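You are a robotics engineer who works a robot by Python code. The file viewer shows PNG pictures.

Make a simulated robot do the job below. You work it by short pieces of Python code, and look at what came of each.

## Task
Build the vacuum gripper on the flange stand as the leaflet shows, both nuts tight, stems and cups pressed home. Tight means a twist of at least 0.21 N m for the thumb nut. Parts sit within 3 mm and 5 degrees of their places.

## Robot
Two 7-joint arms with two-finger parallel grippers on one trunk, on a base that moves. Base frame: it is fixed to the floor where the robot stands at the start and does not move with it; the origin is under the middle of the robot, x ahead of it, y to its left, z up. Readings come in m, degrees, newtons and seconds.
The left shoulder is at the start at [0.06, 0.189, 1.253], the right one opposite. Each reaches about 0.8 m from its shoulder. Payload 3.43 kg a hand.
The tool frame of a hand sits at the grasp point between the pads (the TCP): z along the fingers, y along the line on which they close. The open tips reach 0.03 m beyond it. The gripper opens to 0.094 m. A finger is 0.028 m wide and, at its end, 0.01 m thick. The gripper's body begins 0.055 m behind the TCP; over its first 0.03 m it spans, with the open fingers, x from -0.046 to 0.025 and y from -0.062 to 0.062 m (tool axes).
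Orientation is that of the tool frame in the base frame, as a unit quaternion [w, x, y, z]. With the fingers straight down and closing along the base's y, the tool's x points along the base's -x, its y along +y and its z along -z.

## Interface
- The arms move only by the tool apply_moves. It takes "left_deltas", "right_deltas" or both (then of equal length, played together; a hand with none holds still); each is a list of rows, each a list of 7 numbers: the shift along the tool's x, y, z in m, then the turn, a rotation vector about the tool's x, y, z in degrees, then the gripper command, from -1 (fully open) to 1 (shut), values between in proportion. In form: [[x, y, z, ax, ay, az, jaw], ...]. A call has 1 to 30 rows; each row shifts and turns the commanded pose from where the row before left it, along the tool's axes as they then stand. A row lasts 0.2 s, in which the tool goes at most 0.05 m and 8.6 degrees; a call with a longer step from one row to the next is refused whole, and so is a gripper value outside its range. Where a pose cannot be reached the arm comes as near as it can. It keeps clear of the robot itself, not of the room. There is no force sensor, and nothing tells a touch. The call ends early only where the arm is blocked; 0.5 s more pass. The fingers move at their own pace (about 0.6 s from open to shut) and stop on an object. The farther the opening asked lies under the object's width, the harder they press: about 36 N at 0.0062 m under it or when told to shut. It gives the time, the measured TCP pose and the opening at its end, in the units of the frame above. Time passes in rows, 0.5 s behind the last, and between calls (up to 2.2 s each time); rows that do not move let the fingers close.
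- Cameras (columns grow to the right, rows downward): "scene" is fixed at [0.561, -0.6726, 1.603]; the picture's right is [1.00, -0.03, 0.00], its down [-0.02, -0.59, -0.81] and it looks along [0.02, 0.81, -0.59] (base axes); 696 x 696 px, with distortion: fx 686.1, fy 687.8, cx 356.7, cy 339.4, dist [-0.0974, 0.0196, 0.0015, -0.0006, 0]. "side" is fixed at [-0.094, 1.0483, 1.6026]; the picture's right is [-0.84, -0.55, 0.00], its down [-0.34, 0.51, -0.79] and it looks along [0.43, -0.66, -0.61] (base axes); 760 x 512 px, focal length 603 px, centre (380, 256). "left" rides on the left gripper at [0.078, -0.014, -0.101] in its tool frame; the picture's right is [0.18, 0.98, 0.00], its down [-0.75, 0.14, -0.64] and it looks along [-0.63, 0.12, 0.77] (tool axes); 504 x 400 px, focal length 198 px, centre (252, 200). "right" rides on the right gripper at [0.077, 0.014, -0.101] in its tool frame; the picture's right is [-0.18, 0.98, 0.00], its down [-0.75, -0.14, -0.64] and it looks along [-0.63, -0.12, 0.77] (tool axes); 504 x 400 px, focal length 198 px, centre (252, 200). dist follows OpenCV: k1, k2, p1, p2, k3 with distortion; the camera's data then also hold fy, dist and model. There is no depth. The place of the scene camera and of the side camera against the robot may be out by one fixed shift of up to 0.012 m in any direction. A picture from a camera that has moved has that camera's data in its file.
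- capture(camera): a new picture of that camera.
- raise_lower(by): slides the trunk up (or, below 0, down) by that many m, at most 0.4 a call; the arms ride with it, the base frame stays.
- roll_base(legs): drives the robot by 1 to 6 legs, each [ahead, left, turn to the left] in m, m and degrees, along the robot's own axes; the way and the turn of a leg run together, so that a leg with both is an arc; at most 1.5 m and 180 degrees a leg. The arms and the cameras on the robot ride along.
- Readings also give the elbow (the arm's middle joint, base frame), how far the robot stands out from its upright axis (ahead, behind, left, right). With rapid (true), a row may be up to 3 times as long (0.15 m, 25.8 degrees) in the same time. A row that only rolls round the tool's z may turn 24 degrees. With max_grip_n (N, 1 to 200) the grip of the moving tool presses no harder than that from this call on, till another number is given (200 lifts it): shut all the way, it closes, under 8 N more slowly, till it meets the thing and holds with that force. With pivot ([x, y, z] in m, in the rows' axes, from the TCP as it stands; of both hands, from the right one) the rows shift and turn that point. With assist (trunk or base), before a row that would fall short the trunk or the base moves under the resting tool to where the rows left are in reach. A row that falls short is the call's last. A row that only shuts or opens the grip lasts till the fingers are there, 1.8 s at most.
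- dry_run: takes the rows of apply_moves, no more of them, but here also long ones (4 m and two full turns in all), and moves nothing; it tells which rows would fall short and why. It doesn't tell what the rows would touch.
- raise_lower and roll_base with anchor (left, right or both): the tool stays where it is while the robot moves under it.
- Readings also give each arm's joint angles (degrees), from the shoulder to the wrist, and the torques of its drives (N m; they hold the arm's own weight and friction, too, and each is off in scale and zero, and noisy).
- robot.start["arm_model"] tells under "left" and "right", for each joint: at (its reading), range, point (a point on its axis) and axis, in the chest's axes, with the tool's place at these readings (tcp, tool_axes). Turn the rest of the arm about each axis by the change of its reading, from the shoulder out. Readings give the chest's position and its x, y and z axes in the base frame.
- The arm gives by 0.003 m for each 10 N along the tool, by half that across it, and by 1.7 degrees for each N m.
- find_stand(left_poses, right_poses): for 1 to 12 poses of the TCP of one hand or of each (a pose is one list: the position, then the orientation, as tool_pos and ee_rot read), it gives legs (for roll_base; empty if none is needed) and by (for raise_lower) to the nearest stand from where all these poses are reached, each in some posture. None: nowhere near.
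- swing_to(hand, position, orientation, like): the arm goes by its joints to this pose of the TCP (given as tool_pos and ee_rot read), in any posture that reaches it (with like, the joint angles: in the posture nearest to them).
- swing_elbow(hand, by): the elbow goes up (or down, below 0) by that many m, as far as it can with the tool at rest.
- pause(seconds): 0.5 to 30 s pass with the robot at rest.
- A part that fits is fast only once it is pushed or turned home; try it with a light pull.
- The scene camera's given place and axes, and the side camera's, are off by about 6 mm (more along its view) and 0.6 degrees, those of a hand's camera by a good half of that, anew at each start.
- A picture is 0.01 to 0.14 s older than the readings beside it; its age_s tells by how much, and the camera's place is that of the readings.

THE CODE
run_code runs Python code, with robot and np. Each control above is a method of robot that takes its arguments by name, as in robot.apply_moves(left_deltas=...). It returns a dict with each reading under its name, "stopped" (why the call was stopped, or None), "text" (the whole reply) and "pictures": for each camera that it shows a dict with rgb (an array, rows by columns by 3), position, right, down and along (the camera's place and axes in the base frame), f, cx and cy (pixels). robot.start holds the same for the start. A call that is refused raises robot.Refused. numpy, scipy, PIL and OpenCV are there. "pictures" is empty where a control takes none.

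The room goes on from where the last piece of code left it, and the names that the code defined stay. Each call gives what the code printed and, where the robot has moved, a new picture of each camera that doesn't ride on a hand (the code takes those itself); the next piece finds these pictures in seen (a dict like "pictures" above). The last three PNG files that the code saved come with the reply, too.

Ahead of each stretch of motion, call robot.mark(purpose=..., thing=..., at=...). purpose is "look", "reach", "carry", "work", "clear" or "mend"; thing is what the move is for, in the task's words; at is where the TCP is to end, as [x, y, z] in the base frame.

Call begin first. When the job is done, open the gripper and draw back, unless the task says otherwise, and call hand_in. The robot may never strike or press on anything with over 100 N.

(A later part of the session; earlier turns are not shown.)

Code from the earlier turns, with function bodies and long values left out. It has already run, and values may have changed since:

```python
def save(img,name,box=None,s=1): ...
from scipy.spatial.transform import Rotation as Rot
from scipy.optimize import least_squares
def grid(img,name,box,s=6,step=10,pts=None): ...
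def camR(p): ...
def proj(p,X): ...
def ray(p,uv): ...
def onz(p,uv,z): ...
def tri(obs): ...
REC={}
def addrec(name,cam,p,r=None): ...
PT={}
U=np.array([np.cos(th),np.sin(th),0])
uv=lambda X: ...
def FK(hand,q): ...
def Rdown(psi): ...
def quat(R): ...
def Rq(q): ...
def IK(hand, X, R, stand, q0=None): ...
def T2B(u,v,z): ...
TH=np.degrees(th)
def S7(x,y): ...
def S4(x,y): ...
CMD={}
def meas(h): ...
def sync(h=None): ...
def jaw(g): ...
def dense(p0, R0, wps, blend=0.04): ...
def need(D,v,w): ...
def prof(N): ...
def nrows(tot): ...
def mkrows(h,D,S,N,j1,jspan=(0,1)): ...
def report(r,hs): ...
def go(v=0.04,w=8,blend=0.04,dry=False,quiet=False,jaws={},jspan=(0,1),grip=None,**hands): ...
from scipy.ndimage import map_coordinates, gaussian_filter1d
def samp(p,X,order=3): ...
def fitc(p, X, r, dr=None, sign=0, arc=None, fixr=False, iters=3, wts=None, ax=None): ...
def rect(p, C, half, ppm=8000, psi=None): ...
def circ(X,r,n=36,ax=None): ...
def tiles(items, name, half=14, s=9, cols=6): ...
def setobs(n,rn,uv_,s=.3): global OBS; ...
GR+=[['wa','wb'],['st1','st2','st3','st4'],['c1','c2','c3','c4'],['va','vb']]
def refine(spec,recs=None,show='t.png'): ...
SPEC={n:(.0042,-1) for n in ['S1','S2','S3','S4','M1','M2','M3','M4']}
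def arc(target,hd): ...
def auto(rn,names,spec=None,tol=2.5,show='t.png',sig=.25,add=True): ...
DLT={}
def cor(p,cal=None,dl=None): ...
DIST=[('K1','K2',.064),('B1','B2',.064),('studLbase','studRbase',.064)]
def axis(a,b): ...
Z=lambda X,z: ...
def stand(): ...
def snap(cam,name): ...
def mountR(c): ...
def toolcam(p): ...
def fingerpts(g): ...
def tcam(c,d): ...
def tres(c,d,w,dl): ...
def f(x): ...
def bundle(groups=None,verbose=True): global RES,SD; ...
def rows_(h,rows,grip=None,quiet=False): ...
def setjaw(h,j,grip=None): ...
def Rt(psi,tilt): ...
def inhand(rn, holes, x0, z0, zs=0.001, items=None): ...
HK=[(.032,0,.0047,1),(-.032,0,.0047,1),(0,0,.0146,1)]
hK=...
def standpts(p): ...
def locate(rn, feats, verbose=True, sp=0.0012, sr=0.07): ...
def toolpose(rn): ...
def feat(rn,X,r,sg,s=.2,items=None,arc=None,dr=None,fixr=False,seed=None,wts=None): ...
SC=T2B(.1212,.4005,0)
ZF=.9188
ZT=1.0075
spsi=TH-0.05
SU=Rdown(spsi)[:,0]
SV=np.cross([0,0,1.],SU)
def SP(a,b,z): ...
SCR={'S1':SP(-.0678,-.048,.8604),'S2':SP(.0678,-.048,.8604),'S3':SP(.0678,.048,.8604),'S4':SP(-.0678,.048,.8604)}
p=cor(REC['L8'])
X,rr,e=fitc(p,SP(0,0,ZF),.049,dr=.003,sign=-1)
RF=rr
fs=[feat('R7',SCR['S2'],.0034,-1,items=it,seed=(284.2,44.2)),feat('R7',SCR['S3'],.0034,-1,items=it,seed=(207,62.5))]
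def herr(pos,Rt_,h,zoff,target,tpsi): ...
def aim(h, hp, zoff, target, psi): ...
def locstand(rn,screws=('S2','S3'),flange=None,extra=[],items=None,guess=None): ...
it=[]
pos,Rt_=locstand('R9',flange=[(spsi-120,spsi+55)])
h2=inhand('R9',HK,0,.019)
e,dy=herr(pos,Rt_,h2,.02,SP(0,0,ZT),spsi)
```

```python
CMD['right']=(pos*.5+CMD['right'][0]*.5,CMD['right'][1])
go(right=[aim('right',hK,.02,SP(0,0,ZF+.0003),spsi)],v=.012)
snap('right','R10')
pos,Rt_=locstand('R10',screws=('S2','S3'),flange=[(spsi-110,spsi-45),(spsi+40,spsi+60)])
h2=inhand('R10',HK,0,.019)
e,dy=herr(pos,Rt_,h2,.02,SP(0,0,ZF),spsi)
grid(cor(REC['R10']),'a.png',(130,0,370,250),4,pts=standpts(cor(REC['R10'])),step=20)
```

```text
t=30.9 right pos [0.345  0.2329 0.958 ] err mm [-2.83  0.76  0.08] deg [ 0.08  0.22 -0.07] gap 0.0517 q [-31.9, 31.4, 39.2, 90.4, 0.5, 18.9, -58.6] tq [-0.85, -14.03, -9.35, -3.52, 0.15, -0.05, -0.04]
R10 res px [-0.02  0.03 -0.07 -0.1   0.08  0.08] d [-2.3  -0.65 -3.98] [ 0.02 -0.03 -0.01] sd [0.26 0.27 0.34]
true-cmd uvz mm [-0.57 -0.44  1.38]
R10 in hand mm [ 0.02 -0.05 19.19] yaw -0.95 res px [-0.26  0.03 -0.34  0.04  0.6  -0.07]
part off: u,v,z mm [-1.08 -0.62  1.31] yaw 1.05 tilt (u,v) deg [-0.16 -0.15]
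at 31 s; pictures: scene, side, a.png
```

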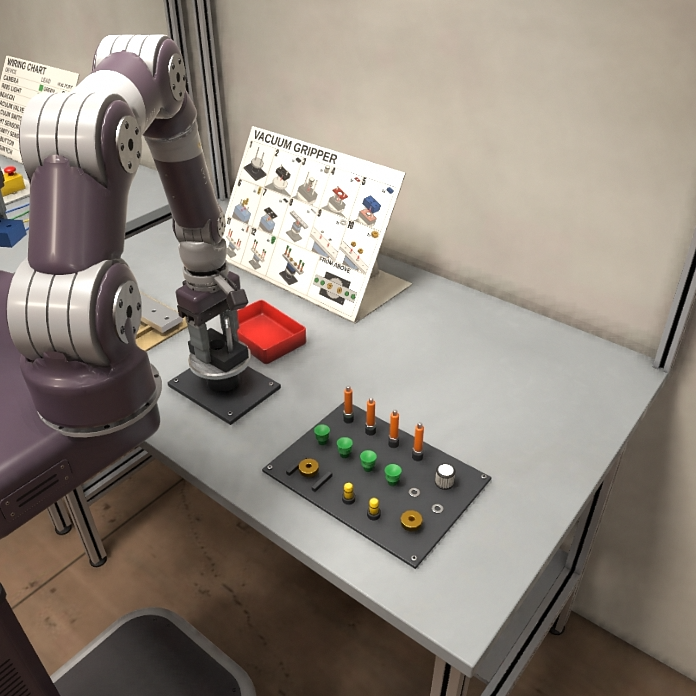

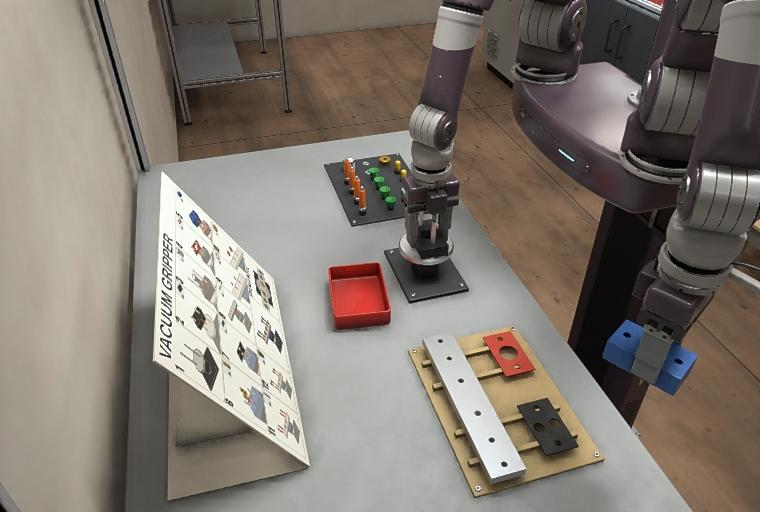

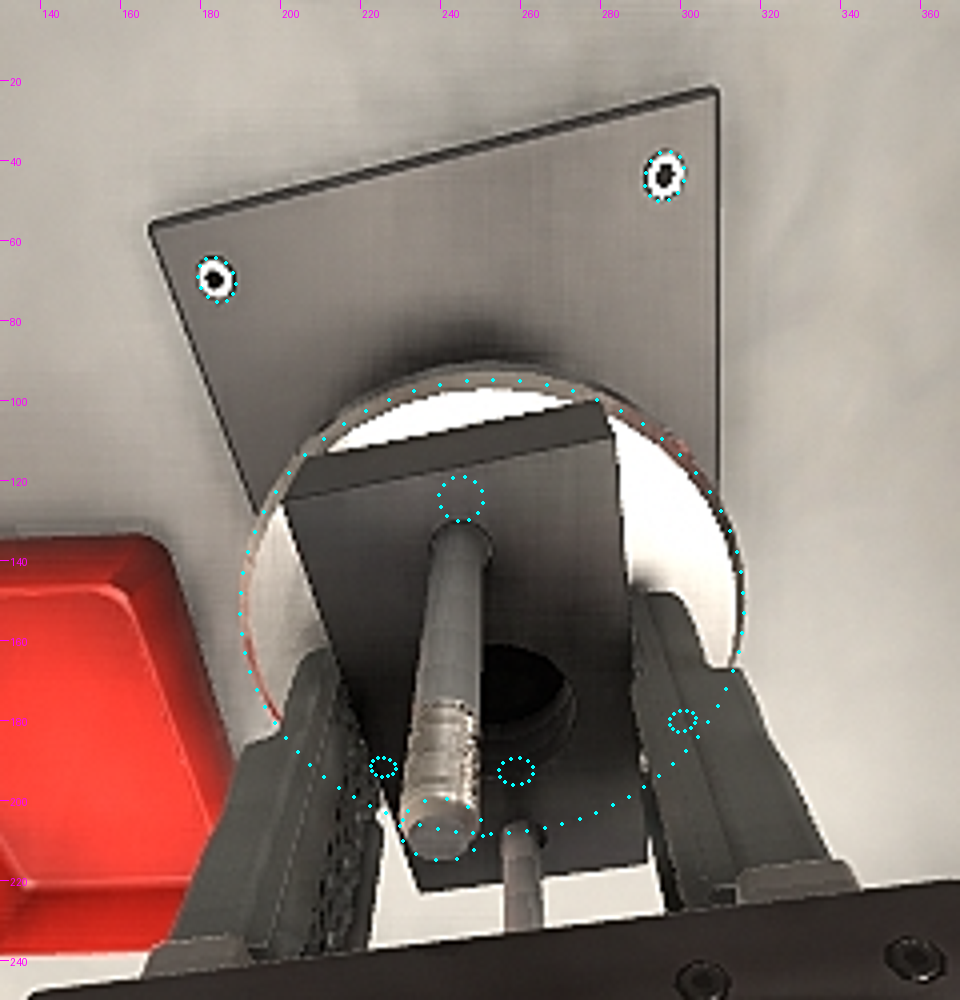

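```python
def mk(purpose,thing,X): robot.mark(purpose=purpose,thing=thing,at=[round(float(a),4) for a in X])
p,R=CMD['right']
mk('clear','black adapter block',Z(p,1.06))
rows_('right',[[0,0,.0008,0,0,0,1],[0,0,0,0,0,0,jaw(.068)],[0,0,0,0,0,0,jaw(.068)]])
Fi=PT['fil'].copy()
mk('reach','filter',Z(Fi,.899))
go(right=[(Z(p,1.075),R),(Z(Fi,1.04)-U*.12,R),(Z(Fi,.975),R),(Z(Fi,.945),R)],jaws={'right':jaw(.052)},jspan=(.4,.8),blend=.03)
snap('right','R11')
save(REC['R11'],'a.png',s=2.5)
```

```text
t=31.8 right pos [0.3458 0.2332 0.9572] err mm [-2.03  1.06  0.08] deg [ 0.08  0.22 -0.07] gap 0.0676 q [-31.8, 31.5, 39.2, 90.3, 0.5, 18.9, -58.7] tq [-0.9, -12.85, -8.8, -3.39, 0.16, 0.02, -0.03]
t=36.6 right pos [0.6983 0.0039 0.9446] err mm [-2.15  2.   -0.4 ] deg [0.29 0.14 0.19] gap 0.0522 q [32.2, 42.3, 33.2, 77.8, 0.7, 26.6, -123.0] tq [-0.58, -14.76, -9.77, -4.17, 0.17, 0.06, -0.07]
at 37 s; pictures: scene, side, a.png
```

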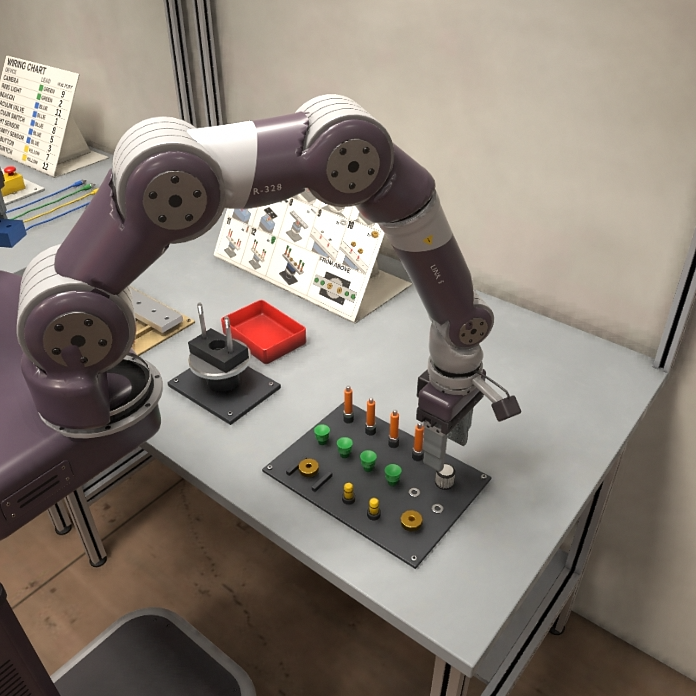

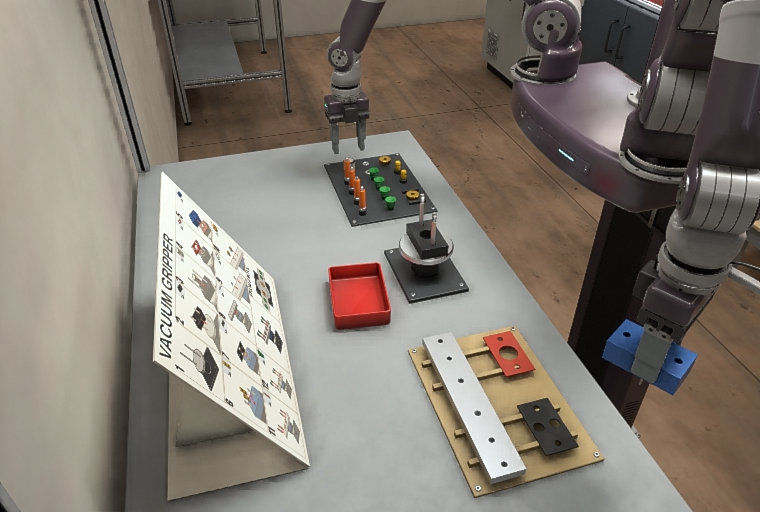

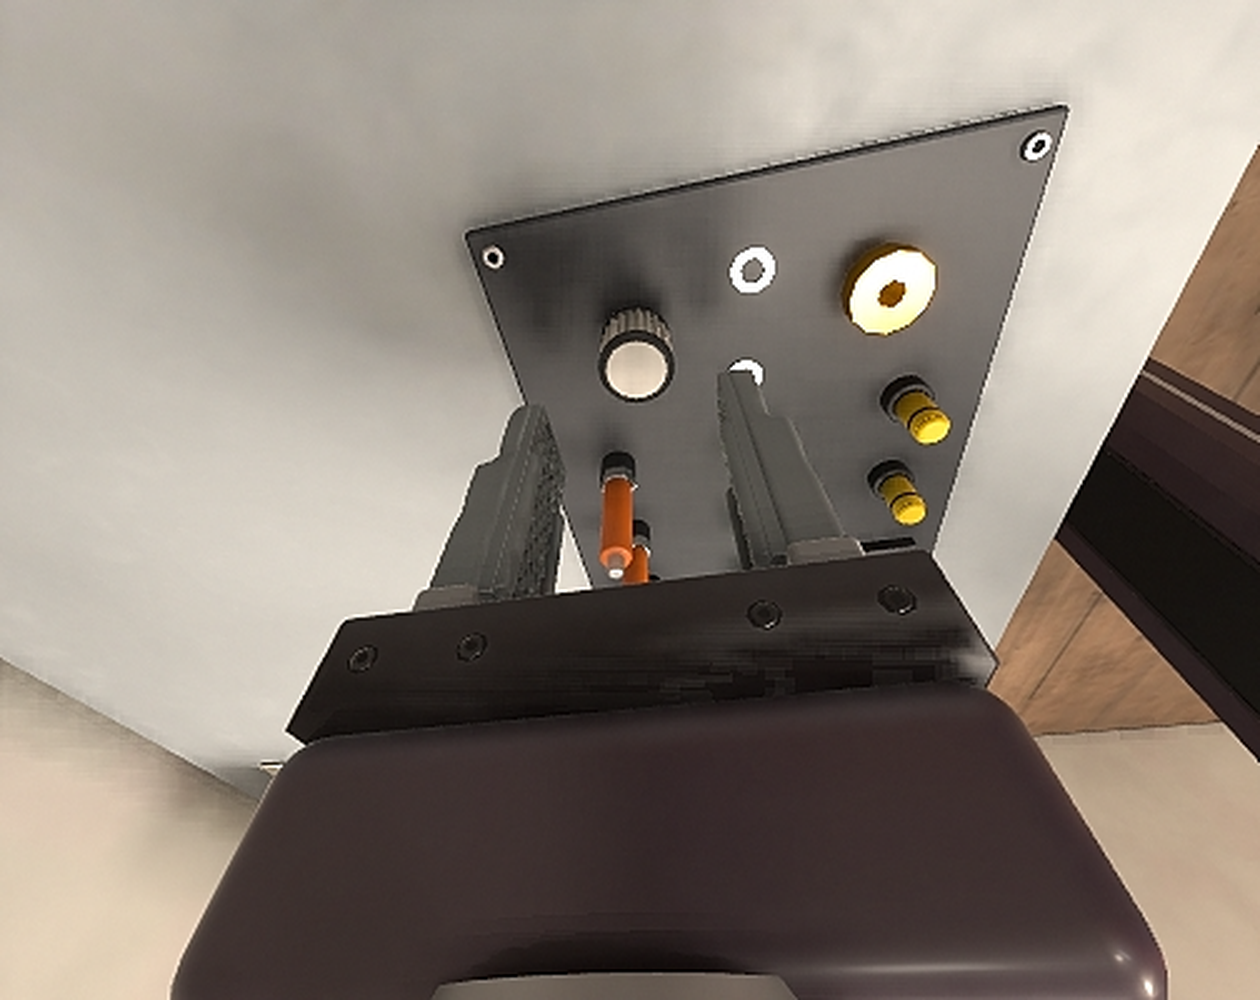

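```python
it=[]
pos,Rt_=locstand('R11',screws=('M2','M3'),extra=[((PT['wb'],.008,-1),{}),((PT['nutB'],.0042,1),{})],items=it)
for k in DLT: print(k,np.round(camR(REC[k])@DLT[k][:3]*1000,1),end='; ')
print()
for rn in['R11','R5','L7','L2','L1','scene0']:
    p=cor(REC[rn]); X,rr,e=fitc(p,PT['fil'],.0115,dr=.004,sign=-1);X,rr,e=fitc(p,X,rr,sign=-1); c=proj(p,X); print(rn,uv(X),rr,e); setobs('fil',rn,c,.25); it.append((p,c,proj(p,circ(X,rr,24)),rn))
for n,c in zip(['M2','M3','wb','nutB'],it[:4]): setobs(n,'R11',c[1],.2)
SIGP=.001
bundle();print(uv(PT['fil']),SD['fil'],PT['wb'],PT['nutB'],PT['M2'])
tiles(it,'t.png',half=22,s=6,cols=5)
grid(REC['R11'],'a.png',(225,85,395,240),7)
# pocket floor in the black block
p=toolcam(REC['R4'])
for dz in(.012,.014,.015,.016):
    X,rr,e=fitc(p,hK[:3]+[0,0,dz],.0143,dr=.002,arc=[(120,240)],fixr=True,sign=-1);print(dz,X-hK[:3],e)
```

```text
R11 res px [ 0.14 -0.09  0.1  -0.03 -0.16  0.06 -0.14  0.08] d [-1.16  0.21 -0.83] [0.01 0.01 0.  ] sd [0.28 0.25 0.26]
true-cmd uvz mm [-2.35  0.14 -0.62]
left0 [-0.5  0.6 -0.2]; L1 [-0.   0.6  0.2]; R1 [0.2 0.4 0.3]; right0 [ 0.5 -0.3 -0.1]; L2 [-0.5  0.3 -0. ]; R2 [ 0.4 -0.7  0.5]; R3 [-0.3 -1.1 -0.2]; L3c [-0.4  0.6  0.2]; L4 [-0.2  0.7  0. ]; L8 [-0.4 -0.4  0.3]; R6 [ 1.3 -0.7 -0.6]; R5 [ 0.2 -0.1 -0.1]; L7 [-0.2  0.3 -0.3]; R7 [ 2.7 -0.3  0.6]; R8 [2.  0.2 1.4]; R9 [ 1.8 -1.3  2.2]; R10 [ 3.7 -0.9  2.6]; R11 [1.1 0.5 0.8]; 
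R11 [0.5391 0.4462 0.8797] 0.011119147927592265 0.09631182349331258
R5 [0.5393 0.4452 0.8797] 0.011257674795260075 0.1470087175219261
L7 [0.5417 0.445  0.8797] 0.011242390372486607 0.18837061853182405
L2 [0.5418 0.4447 0.8797] 0.011141631161118165 0.10031947652204727
L1 [0.5421 0.4474 0.8797] 0.011366112322823115 0.20170744876070804
scene0 [0.5394 0.4473 0.8797] 0.011248549774930255 0.1883967285021557
left [-3.1  -2.92  6.29] [ 0.14 -0.06  0.18] sd [0.27 0.27 0.37]
right [-1.77 -1.35 -5.93] [-0.24  0.11 -0.  ] sd [0.27 0.29 0.42]
rms 0.46 pose noise [0.62 0.71 0.53 0.02 0.01 0.02]
[0.5402 0.4459 0.8816] [0.4209 0.4328 0.5428] [ 0.6848 -0.0473  0.8546] [ 0.6455 -0.0747  0.8672] [ 0.6446 -0.1303  0.856 ]
0.012 [ 0.0017 -0.0011  0.012 ] 0.49000915150319674
0.014 [0.0021 0.0002 0.014 ] 0.10846467381275729
0.015 [0.0014 0.0001 0.015 ] 0.13010312283150227
0.016 [0.0006 0.     0.016 ] 0.16792541208274397
at 37 s; pictures: t.png, a.png
```

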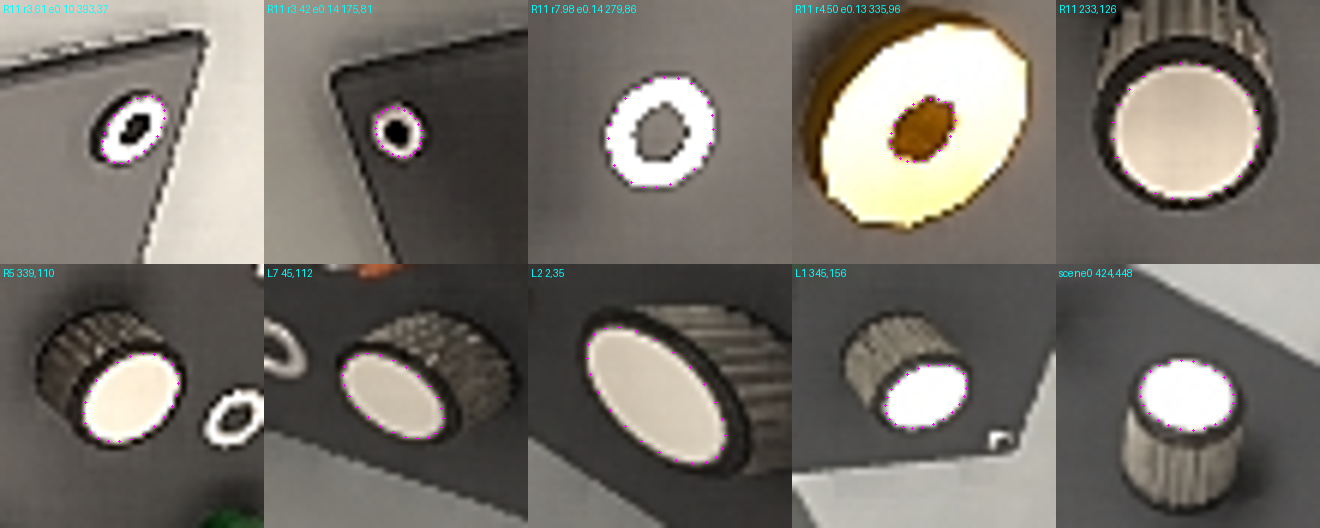

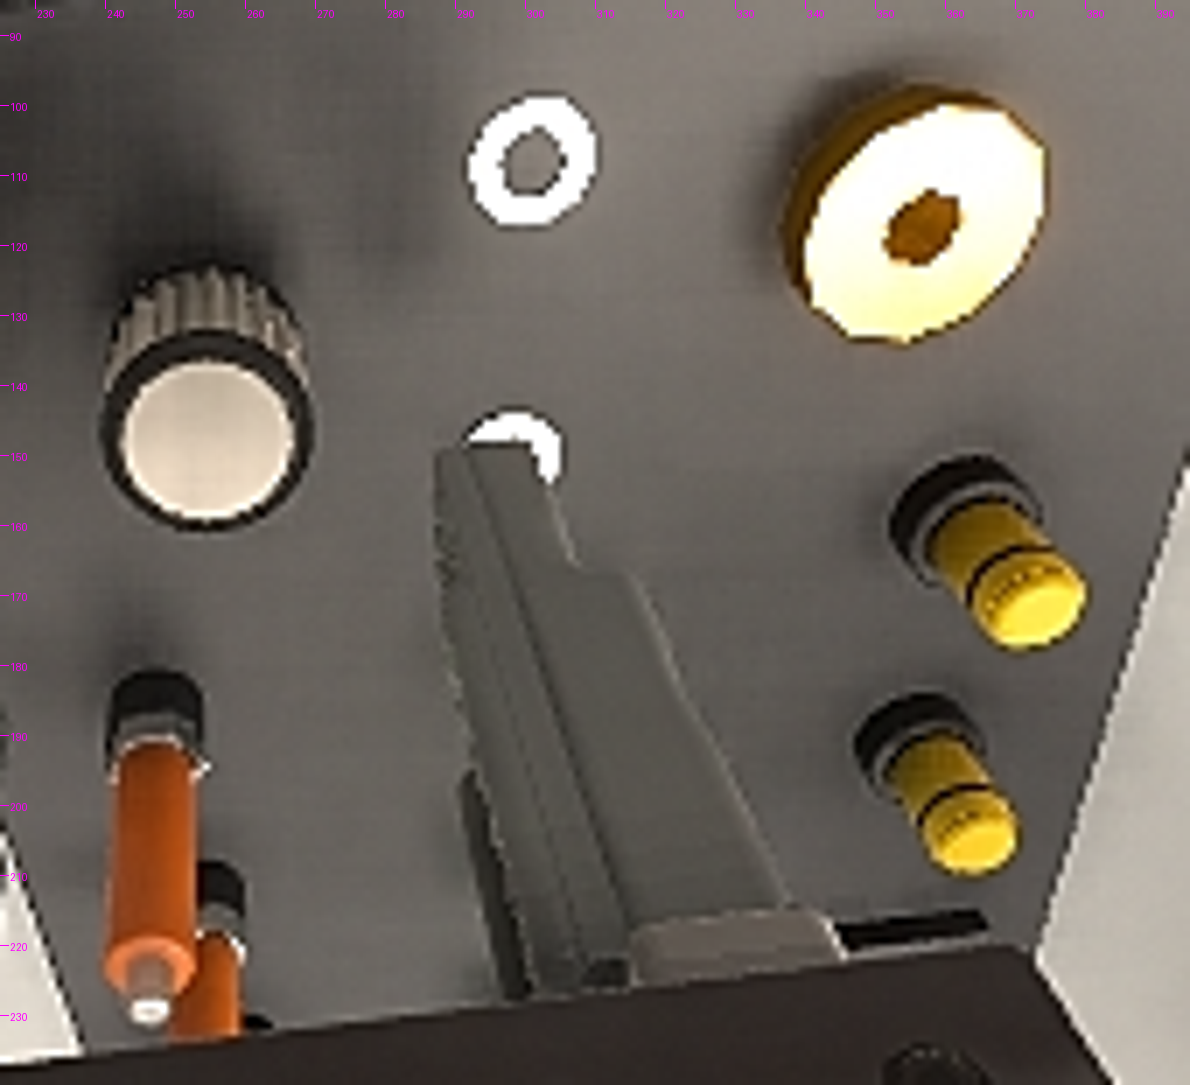

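```python
pos,Rt_=toolpose('R11');CMD['right']=(pos,CMD['right'][1]);Fi=PT['fil'].copy();R=Rdown(spsi)
go(right=[(Z(Fi,Fi[2]+.05),R),(Z(Fi,Fi[2]+.021),R)],v=.015,jaws={'right':jaw(.046)})
snap('right','R12')
setjaw('right',1,grip=15)
snap('right','R13')
def disc(rn,r,z0,sg=-1,x0=0,y0=0,items=None,wts=None,arc=None,dr=.003):
    p=toolcam(REC[rn]); X,rr,e=fitc(p,[x0,y0,z0],r,dr=dr,sign=sg,wts=wts,arc=arc);X,rr,e=fitc(p,X,rr,sign=sg,dr=dr/2,wts=wts,arc=arc)
    X2=p['position']+(X-p['position'])*r/rr
    print(rn,'disc at z0',np.round(X*1000,2),'r',round(rr*1000,2),'e',round(e,2),'| by size',np.round(X2*1000,2))
    if items is not None: items.append((p,proj(p,X),proj(p,circ(X,rr,24)),rn))
    return X
it=[]
disc('R12',.0111,.021,items=it);hF=disc('R13',.0111,.021,items=it)
pos,Rt_=locstand('R13',screws=('M2','M3'),extra=[((PT['wb'],.008,-1),{}),((PT['nutB'],.0042,1),{})])
print('filter top in tool',Rt_.T@(Fi-pos))
tiles(it,'t.png',half=40,s=6)
```

```text
t=37.9 right pos [0.6985 0.0004 0.9035] err mm [-2.   -0.12  0.94] deg [ 0.07 -0.15  0.14] gap 0.0462 q [32.6, 49.0, 33.8, 73.6, 0.1, 23.4, -122.8] tq [-0.63, -15.07, -9.27, -4.06, 0.14, -0.12, -0.05]
t=39.2 right pos [0.6986 0.0007 0.9037] err mm [-1.9   0.18  1.14] deg [-0.25 -0.03  0.03] gap 0.0267 q [32.4, 49.1, 33.7, 73.4, -0.4, 23.8, -122.1] tq [-0.66, -15.06, -9.43, -3.95, 0.14, 0.01, -0.02]
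R12 disc at z0 [-0.12 -0.14 21.  ] r 10.94 e 0.07 | by size [-1.36 -0.34 22.87]
R13 disc at z0 [-0.13 -0.2  21.  ] r 10.98 e 0.07 | by size [-1.05 -0.35 22.39]
R13 res px [-0.03 -0.04 -0.02  0.17  0.01 -0.18  0.04  0.05] d [-0.55 -0.28 -0.79] [ 0.    0.01 -0.06] sd [0.23 0.21 0.18]
true-cmd uvz mm [ 0.01 -0.03  0.28]
filter top in tool [-0.0001 -0.0001  0.0213]
at 39 s; pictures: scene, side, t.png
```

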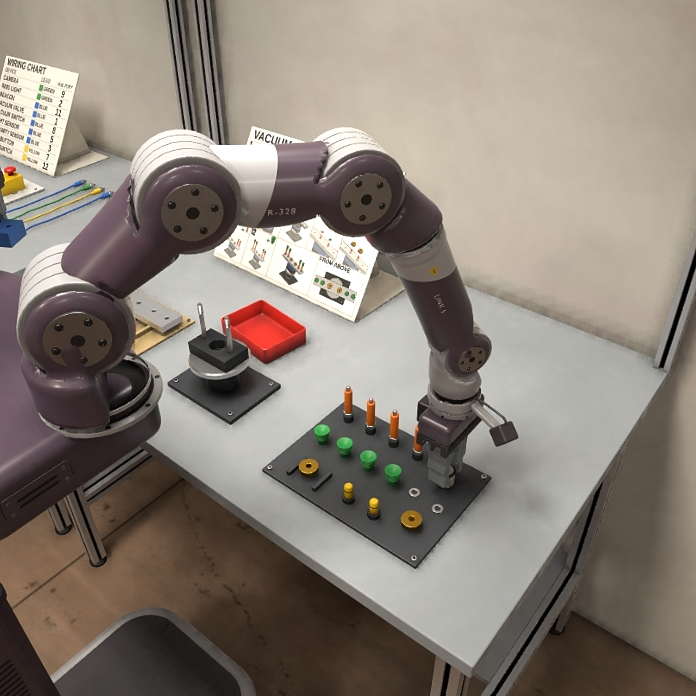

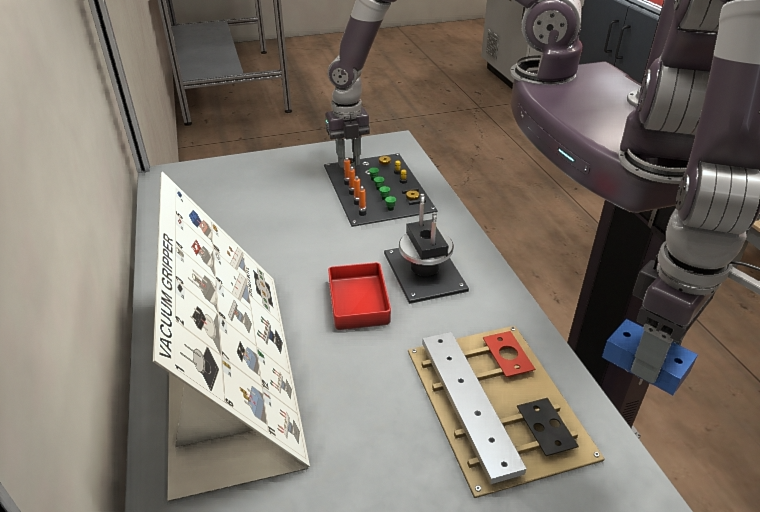

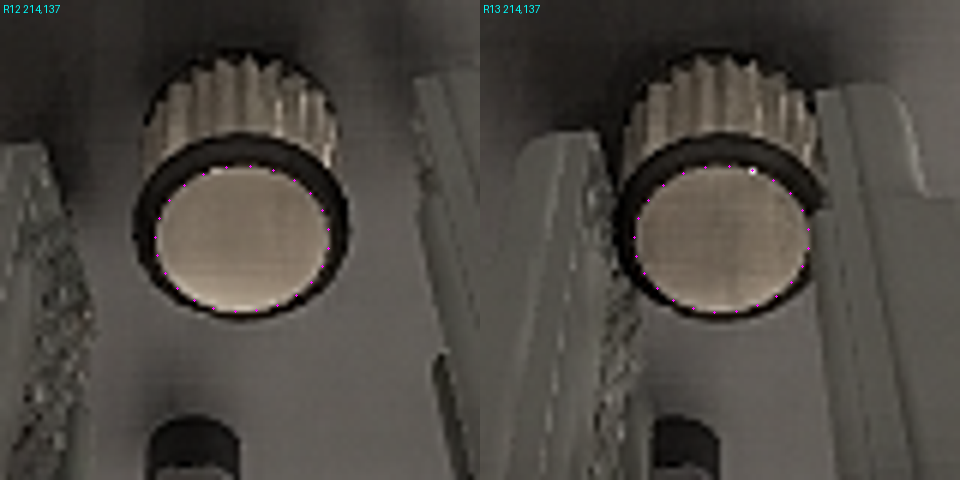

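```python
hF=np.array([-.0002,-.0002,.0212,0]); LF=.0286
SITE={'right':{'mat':np.zeros(3),'stand':T2B(.002,-.0004,.0013)}}; AT={'right':'mat'}
def site(h,s):
    d=SITE[h][s]-SITE[h][AT[h]]; CMD[h]=(CMD[h][0]+d,CMD[h][1]); AT[h]=s
ZK=ZF+.02
tgt=aim('right',hF,LF,SP(0,0,ZK+.004),spsi)
mk('carry','filter',tgt[0]-[0,0,.02])
site('right','stand');p,R=CMD['right']
go(right=[(Z(p,1.0),R),(Z(tgt[0],1.085)+U*.12,R),(Z(tgt[0],1.08),R),tgt],blend=.035)
snap('right','R14')
it=[]
pos,Rt_=locstand('R14',flange=[(spsi-105,spsi-50),(spsi-15,spsi+15),(spsi+45,spsi+70)],items=it)
h2=disc('R14',.011,.0212)
e,dy=herr(pos,Rt_,hF,LF,SP(0,0,ZK),spsi)
p=cor(REC['R14'])
grid(p,'a.png',(160,10,340,230),5,pts=np.r_[standpts(p),proj(p,circ(SP(0,0,ZK),.0147))],step=20)
```

```text
t=43.7 right pos [0.3464 0.2338 0.9921] err mm [-1.87  2.1  -0.5 ] deg [-0.15 -0.07  0.03] gap 0.0267 q [-31.7, 26.4, 37.4, 93.2, -0.1, 23.1, -58.3] tq [-0.72, -12.72, -8.95, -3.58, 0.1, 0.01, 0.01]
R14 res px [ 0.09 -0.05 -0.07  0.04 -0.08  0.01] d [-1.5  -0.29 -2.82] [ 0.02 -0.01 -0.01] sd [0.3  0.34 0.45]
true-cmd uvz mm [0.18 0.38 0.53]
R14 disc at z0 [-0.34 -0.19 21.2 ] r 10.96 e 0.09 | by size [-0.63 -0.23 21.65]
part off: u,v,z mm [0.39 0.27 4.52] yaw 0.16 tilt (u,v) deg [ 0.24 -0.13]
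at 44 s; pictures: scene, side, a.png
```

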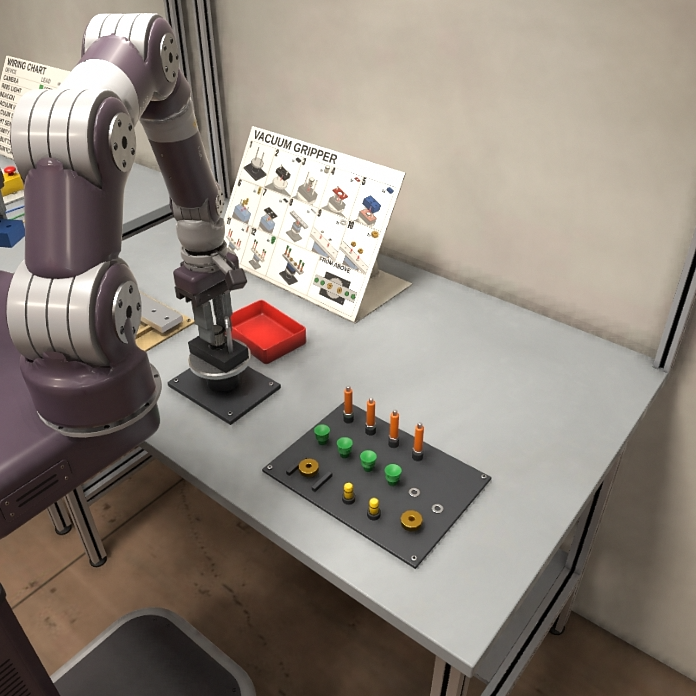

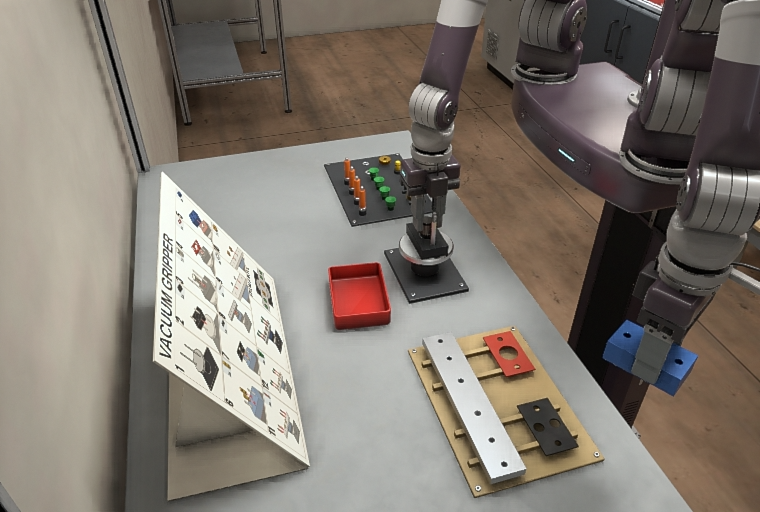

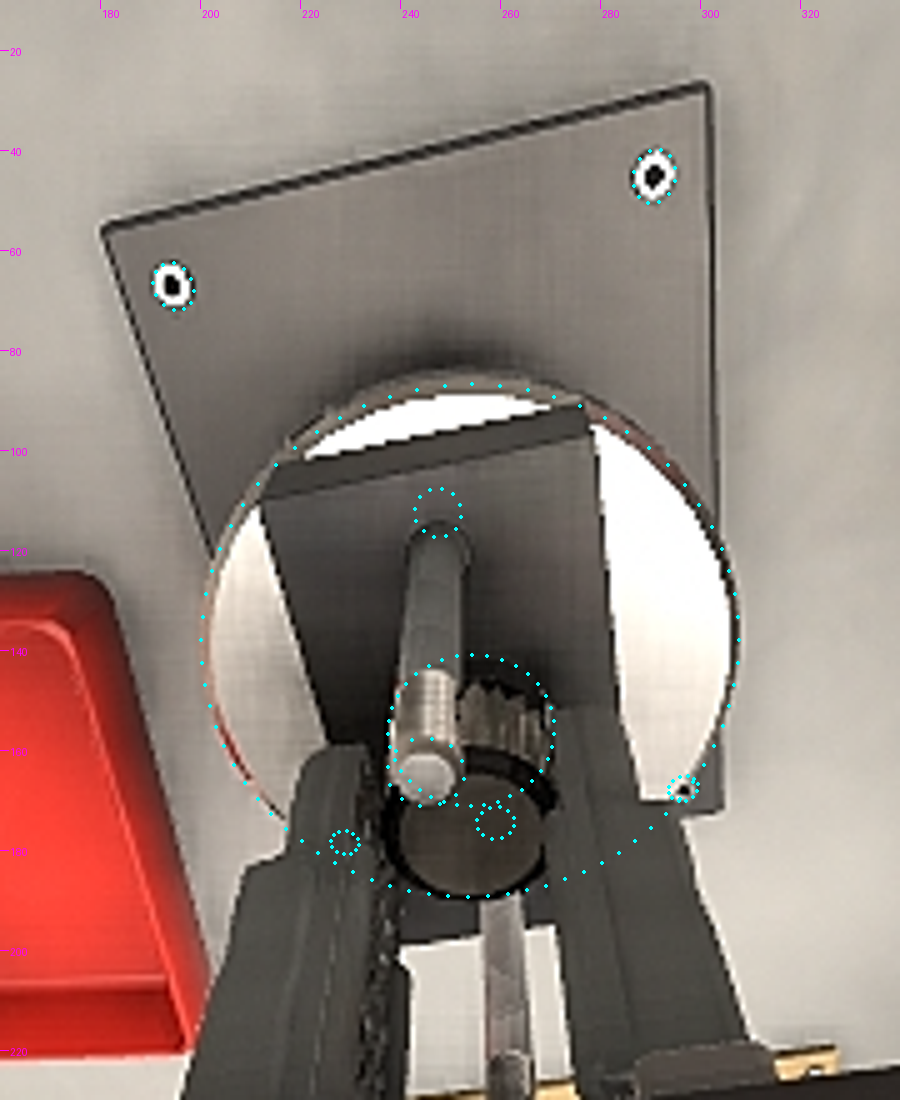

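```python
def edge(p,A,B,n,dr=.002,N=15,sign=0,wts=None):
    # offset along n of the picture's edge from the line A-B
    t=np.linspace(0,1,N)[:,None,None]; rs=np.linspace(-dr,dr,81)
    I=samp(p,np.array(A)*(1-t)+np.array(B)*t+rs[None,:,None]*np.array(n))
    if wts is not None: I=I@np.array(wts,float)[:,None]
    G=gaussian_filter1d(I,3,axis=1,order=1,mode='nearest'); g=np.linalg.norm(G,axis=-1) if sign==0 else sign*G.mean(-1)
    o=rs[g.argmax(1)]; return float(np.median(o)),float(np.std(o))
p=cor(REC['R14'])
a=edge(p,SP(.04,.026,ZK),SP(.005,.026,ZK),SV);b=edge(p,SP(.04,-.026,ZK),SP(.005,-.026,ZK),SV);c=edge(p,SP(.045,-.02,ZK),SP(.045,.02,ZK),SU);d=edge(p,SP(.045,-.012,ZF),SP(.045,.015,ZF),SU)
print(np.array([a,b,c,d])*1000)
t=toolcam(REC['R7']);H0=hK[:3]
print(np.array([edge(t,H0+[.04,.026,0],H0+[.02,.026,0],[0,1,0]),edge(t,H0+[.04,-.026,0],H0+[.02,-.026,0],[0,1,0]),edge(t,H0+[.045,-.02,0],H0+[.045,.02,0],[1,0,0]),edge(t,H0+[.045,-.02,.02],H0+[.045,.02,.02],[1,0,0])])*1000)
```

```text
[[-0.5     0.1485]
 [-0.3     0.1448]
 [-1.      0.1302]
 [-0.5     0.1802]]
[[-0.2     0.4649]
 [-0.1     0.1046]
 [-0.35    0.0964]
 [ 0.2     0.1036]]
at 44 s; pictures: none, as the robot has not moved
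```

```python
CMD['right']=(pos,Rt_)
KO=(-.00065,-.0004)
go(right=[aim('right',hF,LF,SP(*KO,ZK+.002),spsi),aim('right',hF,LF,SP(*KO,ZK-.0160),spsi)],v=.004,blend=.001)
snap('right','R15')
pos,Rt_=locstand('R15',flange=[(spsi-105,spsi-50),(spsi-15,spsi+15),(spsi+45,spsi+70)])
h2=disc('R15',.011,.0212,arc=[(20,340)])
e,dy=herr(pos,Rt_,hF,LF,SP(*KO,ZK),spsi)
save(REC['R15'],'a.png',(170,70,340,240),6)
```

```text
t=45.3 right pos [0.3448 0.2322 0.9716] err mm [-2.71  0.39 -1.  ] deg [ 0.11 -0.04  0.17] gap 0.0267 q [-32.0, 29.3, 38.6, 91.7, -0.1, 20.2, -58.0] tq [-1.23, -12.39, -8.55, -3.41, 0.24, -0.3, -0.07]
R15 res px [ 0.07 -0.01 -0.13  0.02  0.02 -0.04] d [-2.17 -0.55 -3.71] [ 0.02 -0.02 -0.02] sd [0.27 0.3  0.39]
true-cmd uvz mm [-0.69 -0.12 -0.22]
R15 disc at z0 [-0.31 -0.01 21.2 ] r 10.86 e 0.12 | by size [-1.34 -0.17 22.77]
part off: u,v,z mm [ -0.6   -0.01 -16.21] yaw 0.12 tilt (u,v) deg [0.1  0.13]
at 45 s; pictures: scene, side, a.png
```

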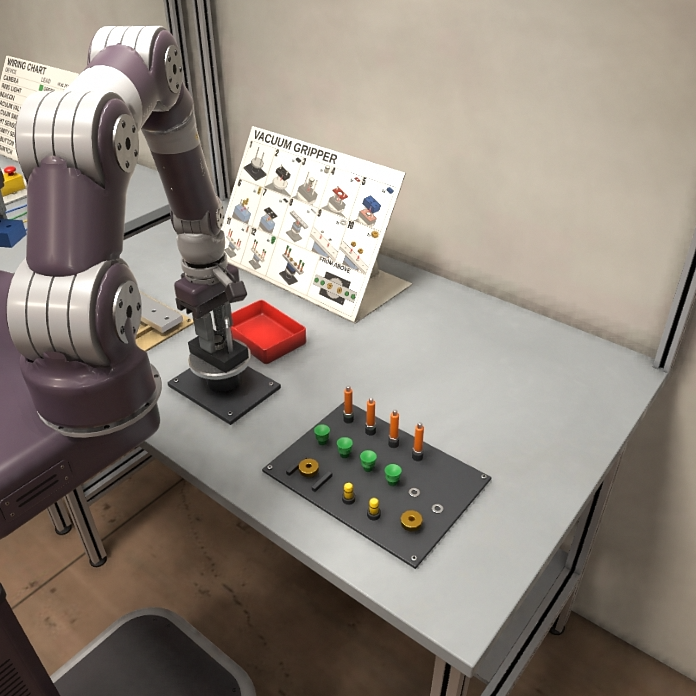

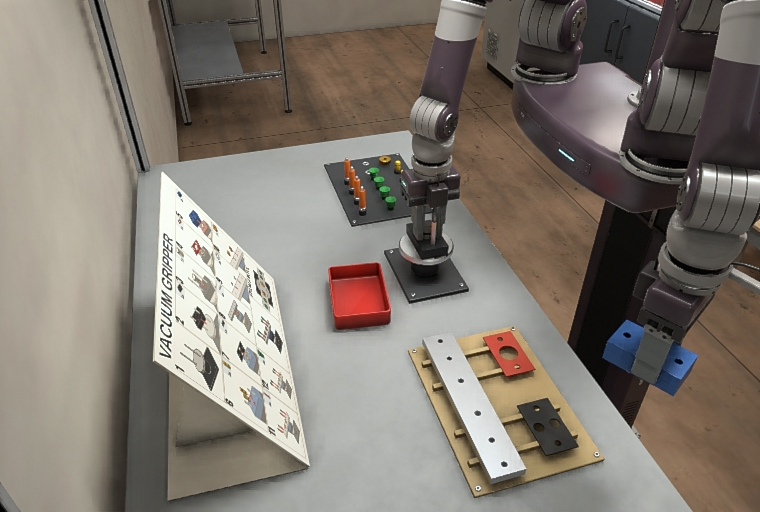

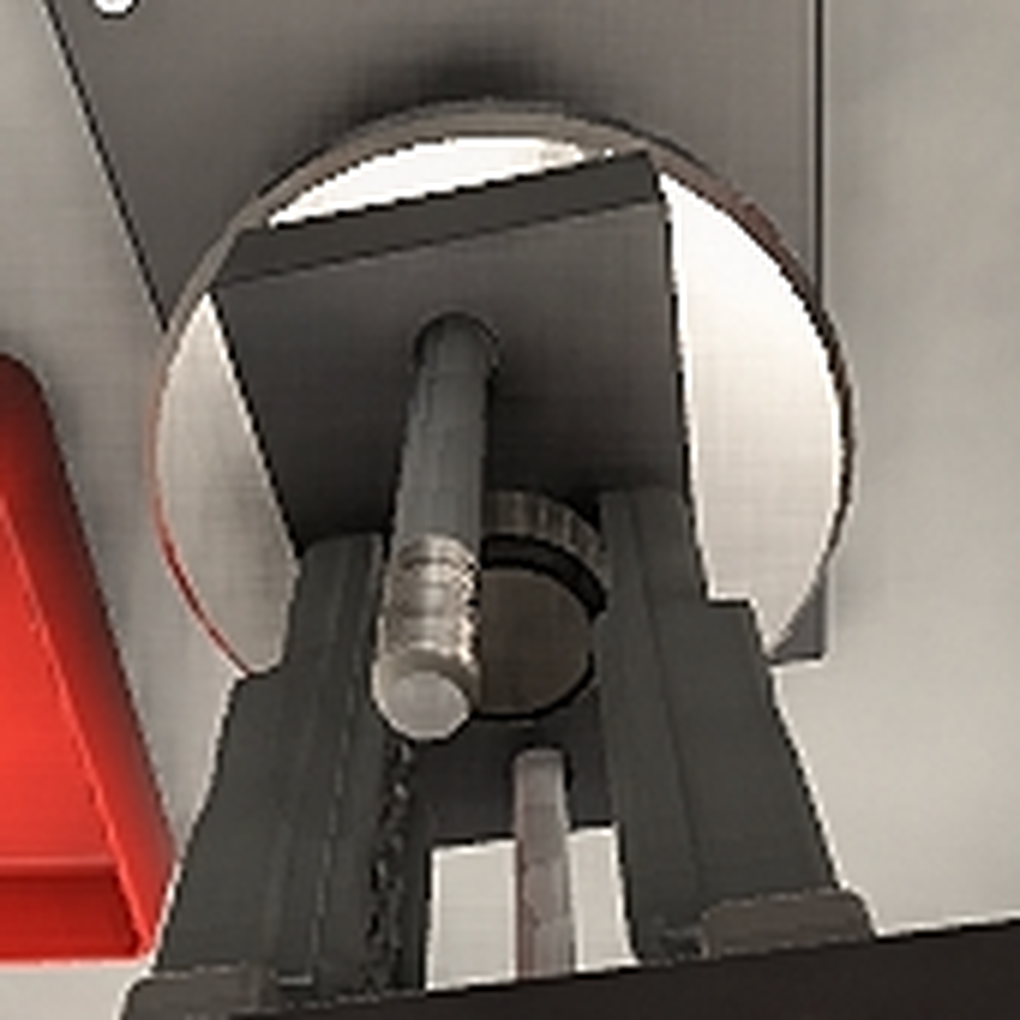

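```python
mk('clear','filter',Z(CMD['right'][0],1.07))
rows_('right',[[0,0,.0005,0,0,0,1],[0,0,0,0,0,0,jaw(.045)],[0,0,0,0,0,0,jaw(.045)]])
snap('right','R16')
h2=disc('R16',.011,.0212,arc=[(20,340)])
grid(REC['sc1'],'a.png',(45,275,200,375),8)
```

```text
t=46.2 right pos [0.3452 0.2326 0.9716] err mm [-2.31  0.79 -0.5 ] deg [ 0.07 -0.15 -0.33] gap 0.0446 q [-31.9, 29.3, 38.5, 91.6, -0.1, 20.3, -57.5] tq [-1.29, -11.91, -7.54, -2.42, 0.19, 0.23, -0.02]
R16 disc at z0 [ 0.56  0.33 21.2 ] r 10.88 e 0.08 | by size [-0.37  0.19 22.63]
at 46 s; pictures: scene, side, a.png
```

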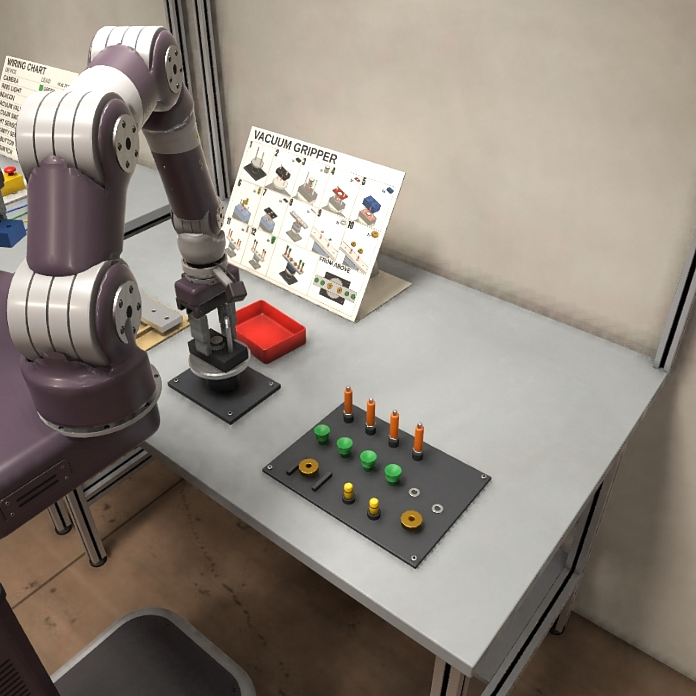

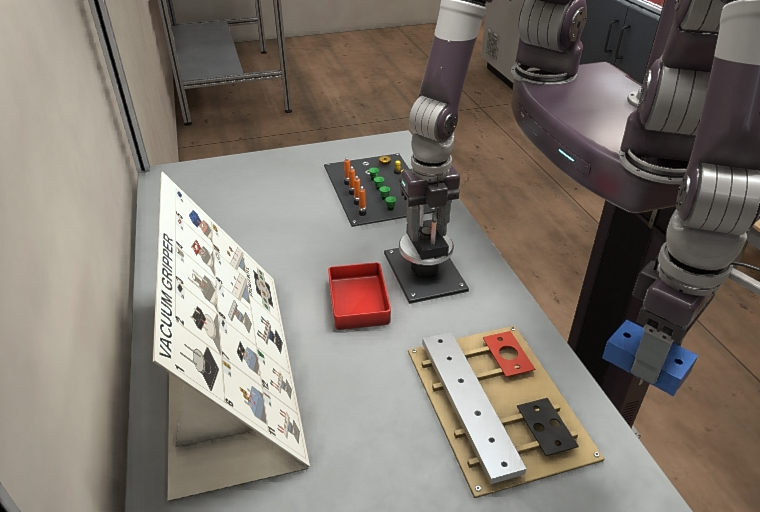

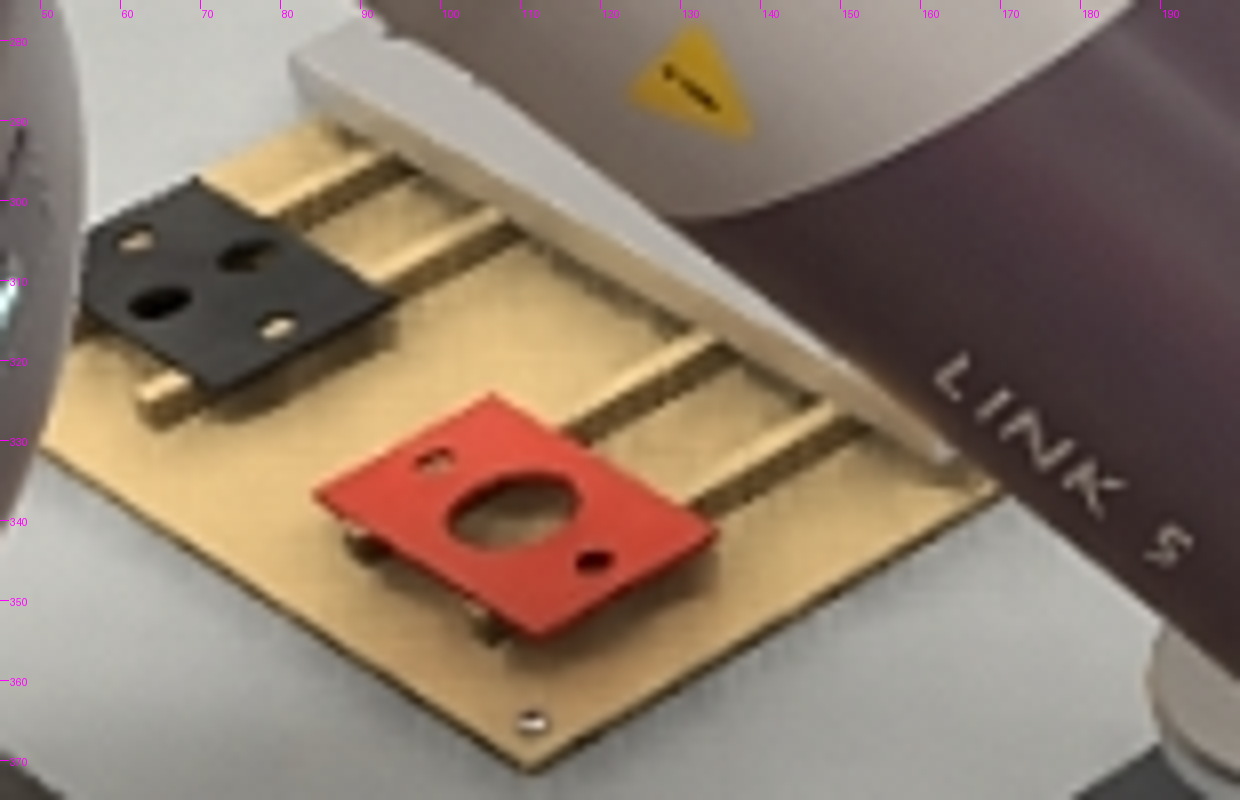

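```python
S8=lambda x,y:(45+x/8,275+y/8)
for n,a,b in [('r1',(594,561),(520,636)),('r2',(434,459),(587,747)),('rc',(514,511),(554,691)),('g1',(278,327),(666,913)),('g2',(136,239),(752,1051)),('gn',(160,303),(739,971)),('gf',(248,255),(675,989)),('W2',(533,721),(573,595))]:
    setobs(n,'sc1',S8(*a),.4);setobs(n,'side0',S4(*b),.4)
GR+=[['r1','r2','rc','g1','g2','gn','gf'],['W1','W2','W3','W4']];DIST+=[('r1','r2',.064),('g1','g2',.064)]
bundle()
for n in['r1','r2','rc','g1','g2','gn','gf','W1','W2','barhole']: print(n,uv(PT[n]),SD[n])
Rc,rpsi=axis('r2','r1');print(rpsi)
sd=cor(REC['side0']);print('rails',[uv(onz(sd,S4(*q),PT['rc'][2]-.002)) for q in[(400,685),(470,669),(445,773),(520,759),(540,958),(600,944),(600,1064),(665,1050)]])
p,R=CMD['right'];R2=Rdown(rpsi)
kw=dict(right=[(Z(p,1.075),R),(Z(Rc,1.06)+U*.08,R2),(Z(Rc,.98),R2),(Z(Rc,.93),R2)],jaws={'right':jaw(.07)},jspan=(.35,.7),blend=.03)
go(dry=True,**kw)
print(IK('right',Z(Rc,.89),R2,stand()))
```

```text
left [-3.1  -2.93  6.29] [ 0.14 -0.06  0.18] sd [0.27 0.27 0.37]
right [-1.77 -1.35 -5.94] [-0.24  0.11 -0.  ] sd [0.27 0.29 0.42]
rms 0.45 pose noise [0.62 0.71 0.53 0.02 0.01 0.02]
r1 [-0.1029  0.3479  0.8667] [0.8359 1.0201 0.8677]
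r2 [-0.1669  0.3488  0.8667] [0.8646 1.0603 0.8693]
rc [-0.1351  0.3482  0.8667] [0.8899 1.1212 0.8684]
g1 [-0.2482  0.3577  0.8667] [0.9626 1.1787 0.8706]
g2 [-0.3121  0.3578  0.8667] [0.9714 1.1945 0.8716]
gn [-0.2802  0.345   0.8667] [0.9803 1.2163 0.871 ]
gf [-0.2807  0.3711  0.8667] [0.9783 1.2226 0.8711]
W1 [-0.0775  0.4912  0.8558] [0.9035 1.1926 0.873 ]
W2 [-0.0776  0.3097  0.8558] [0.876  1.0939 0.8721]
barhole [-0.0882  0.4499  0.8774] [0.7161 0.903  0.7885]
-40.24430076496637
rails [array([-0.1124,  0.4064,  0.8647]), array([-0.1125,  0.375 ,  0.8647]), array([-0.1612,  0.4081,  0.8647]), array([-0.1631,  0.3764,  0.8647]), array([-0.2528,  0.411 ,  0.8647]), array([-0.2535,  0.387 ,  0.8647]), array([-0.3001,  0.4107,  0.8647]), array([-0.3015,  0.3859,  0.8647])]
13 every row is in reach
(np.float64(8.250055654230143e-05), array([-59.7308,  73.0183,  12.6363,  53.4738,   0.099 ,  40.915 , -29.5991]))
at 46 s; pictures: scene, side
```

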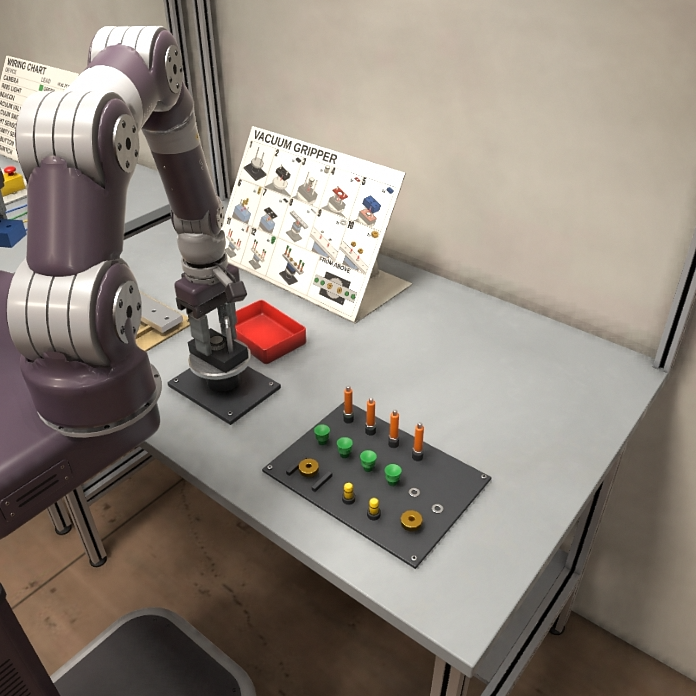

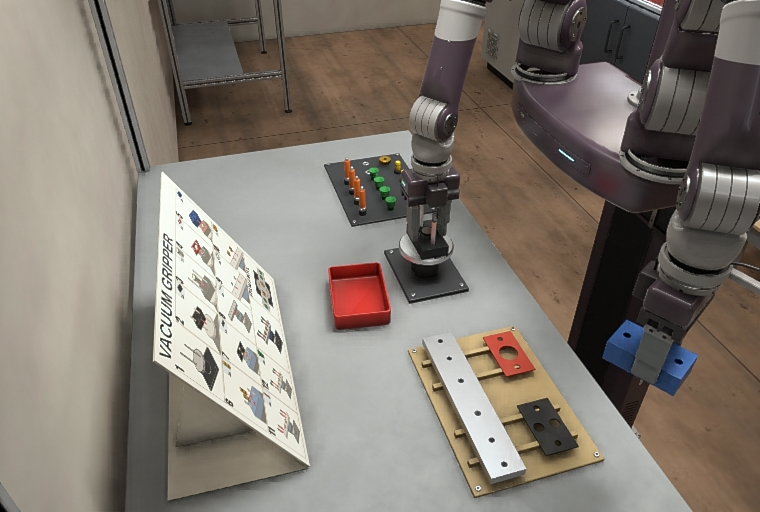

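```python
mk('reach','red gasket',Z(Rc,.892))
go(**kw)
snap('right','R17')
SPEC.update(r1=(.0047,0),r2=(.0047,0),rc=(.015,0),g1=(.0047,0),g2=(.0047,0),gn=(.0075,0),gf=(.0075,0),W1=(.0034,0),W2=(.0034,0))
p=cor(REC['R17'])
grid(p,'a.png',(80,40,380,250),4,step=20,pts=np.concatenate([proj(p,circ(PT[n],SPEC[n][0],16)) for n in['r1','r2','rc','g1','gn','gf','W1','W2','barhole']]))
```

```text
t=49.2 right pos [0.1165 0.3563 0.9304] err mm [-0.93  1.65  0.4 ] deg [-0.07  0.15 -0.25] gap 0.0699 q [-59.7, 63.9, 19.2, 53.0, 0.3, 43.7, -29.6] tq [-0.65, -18.28, -10.55, -4.93, 0.17, -0.03, -0.05]
at 49 s; pictures: scene, side, a.png
```

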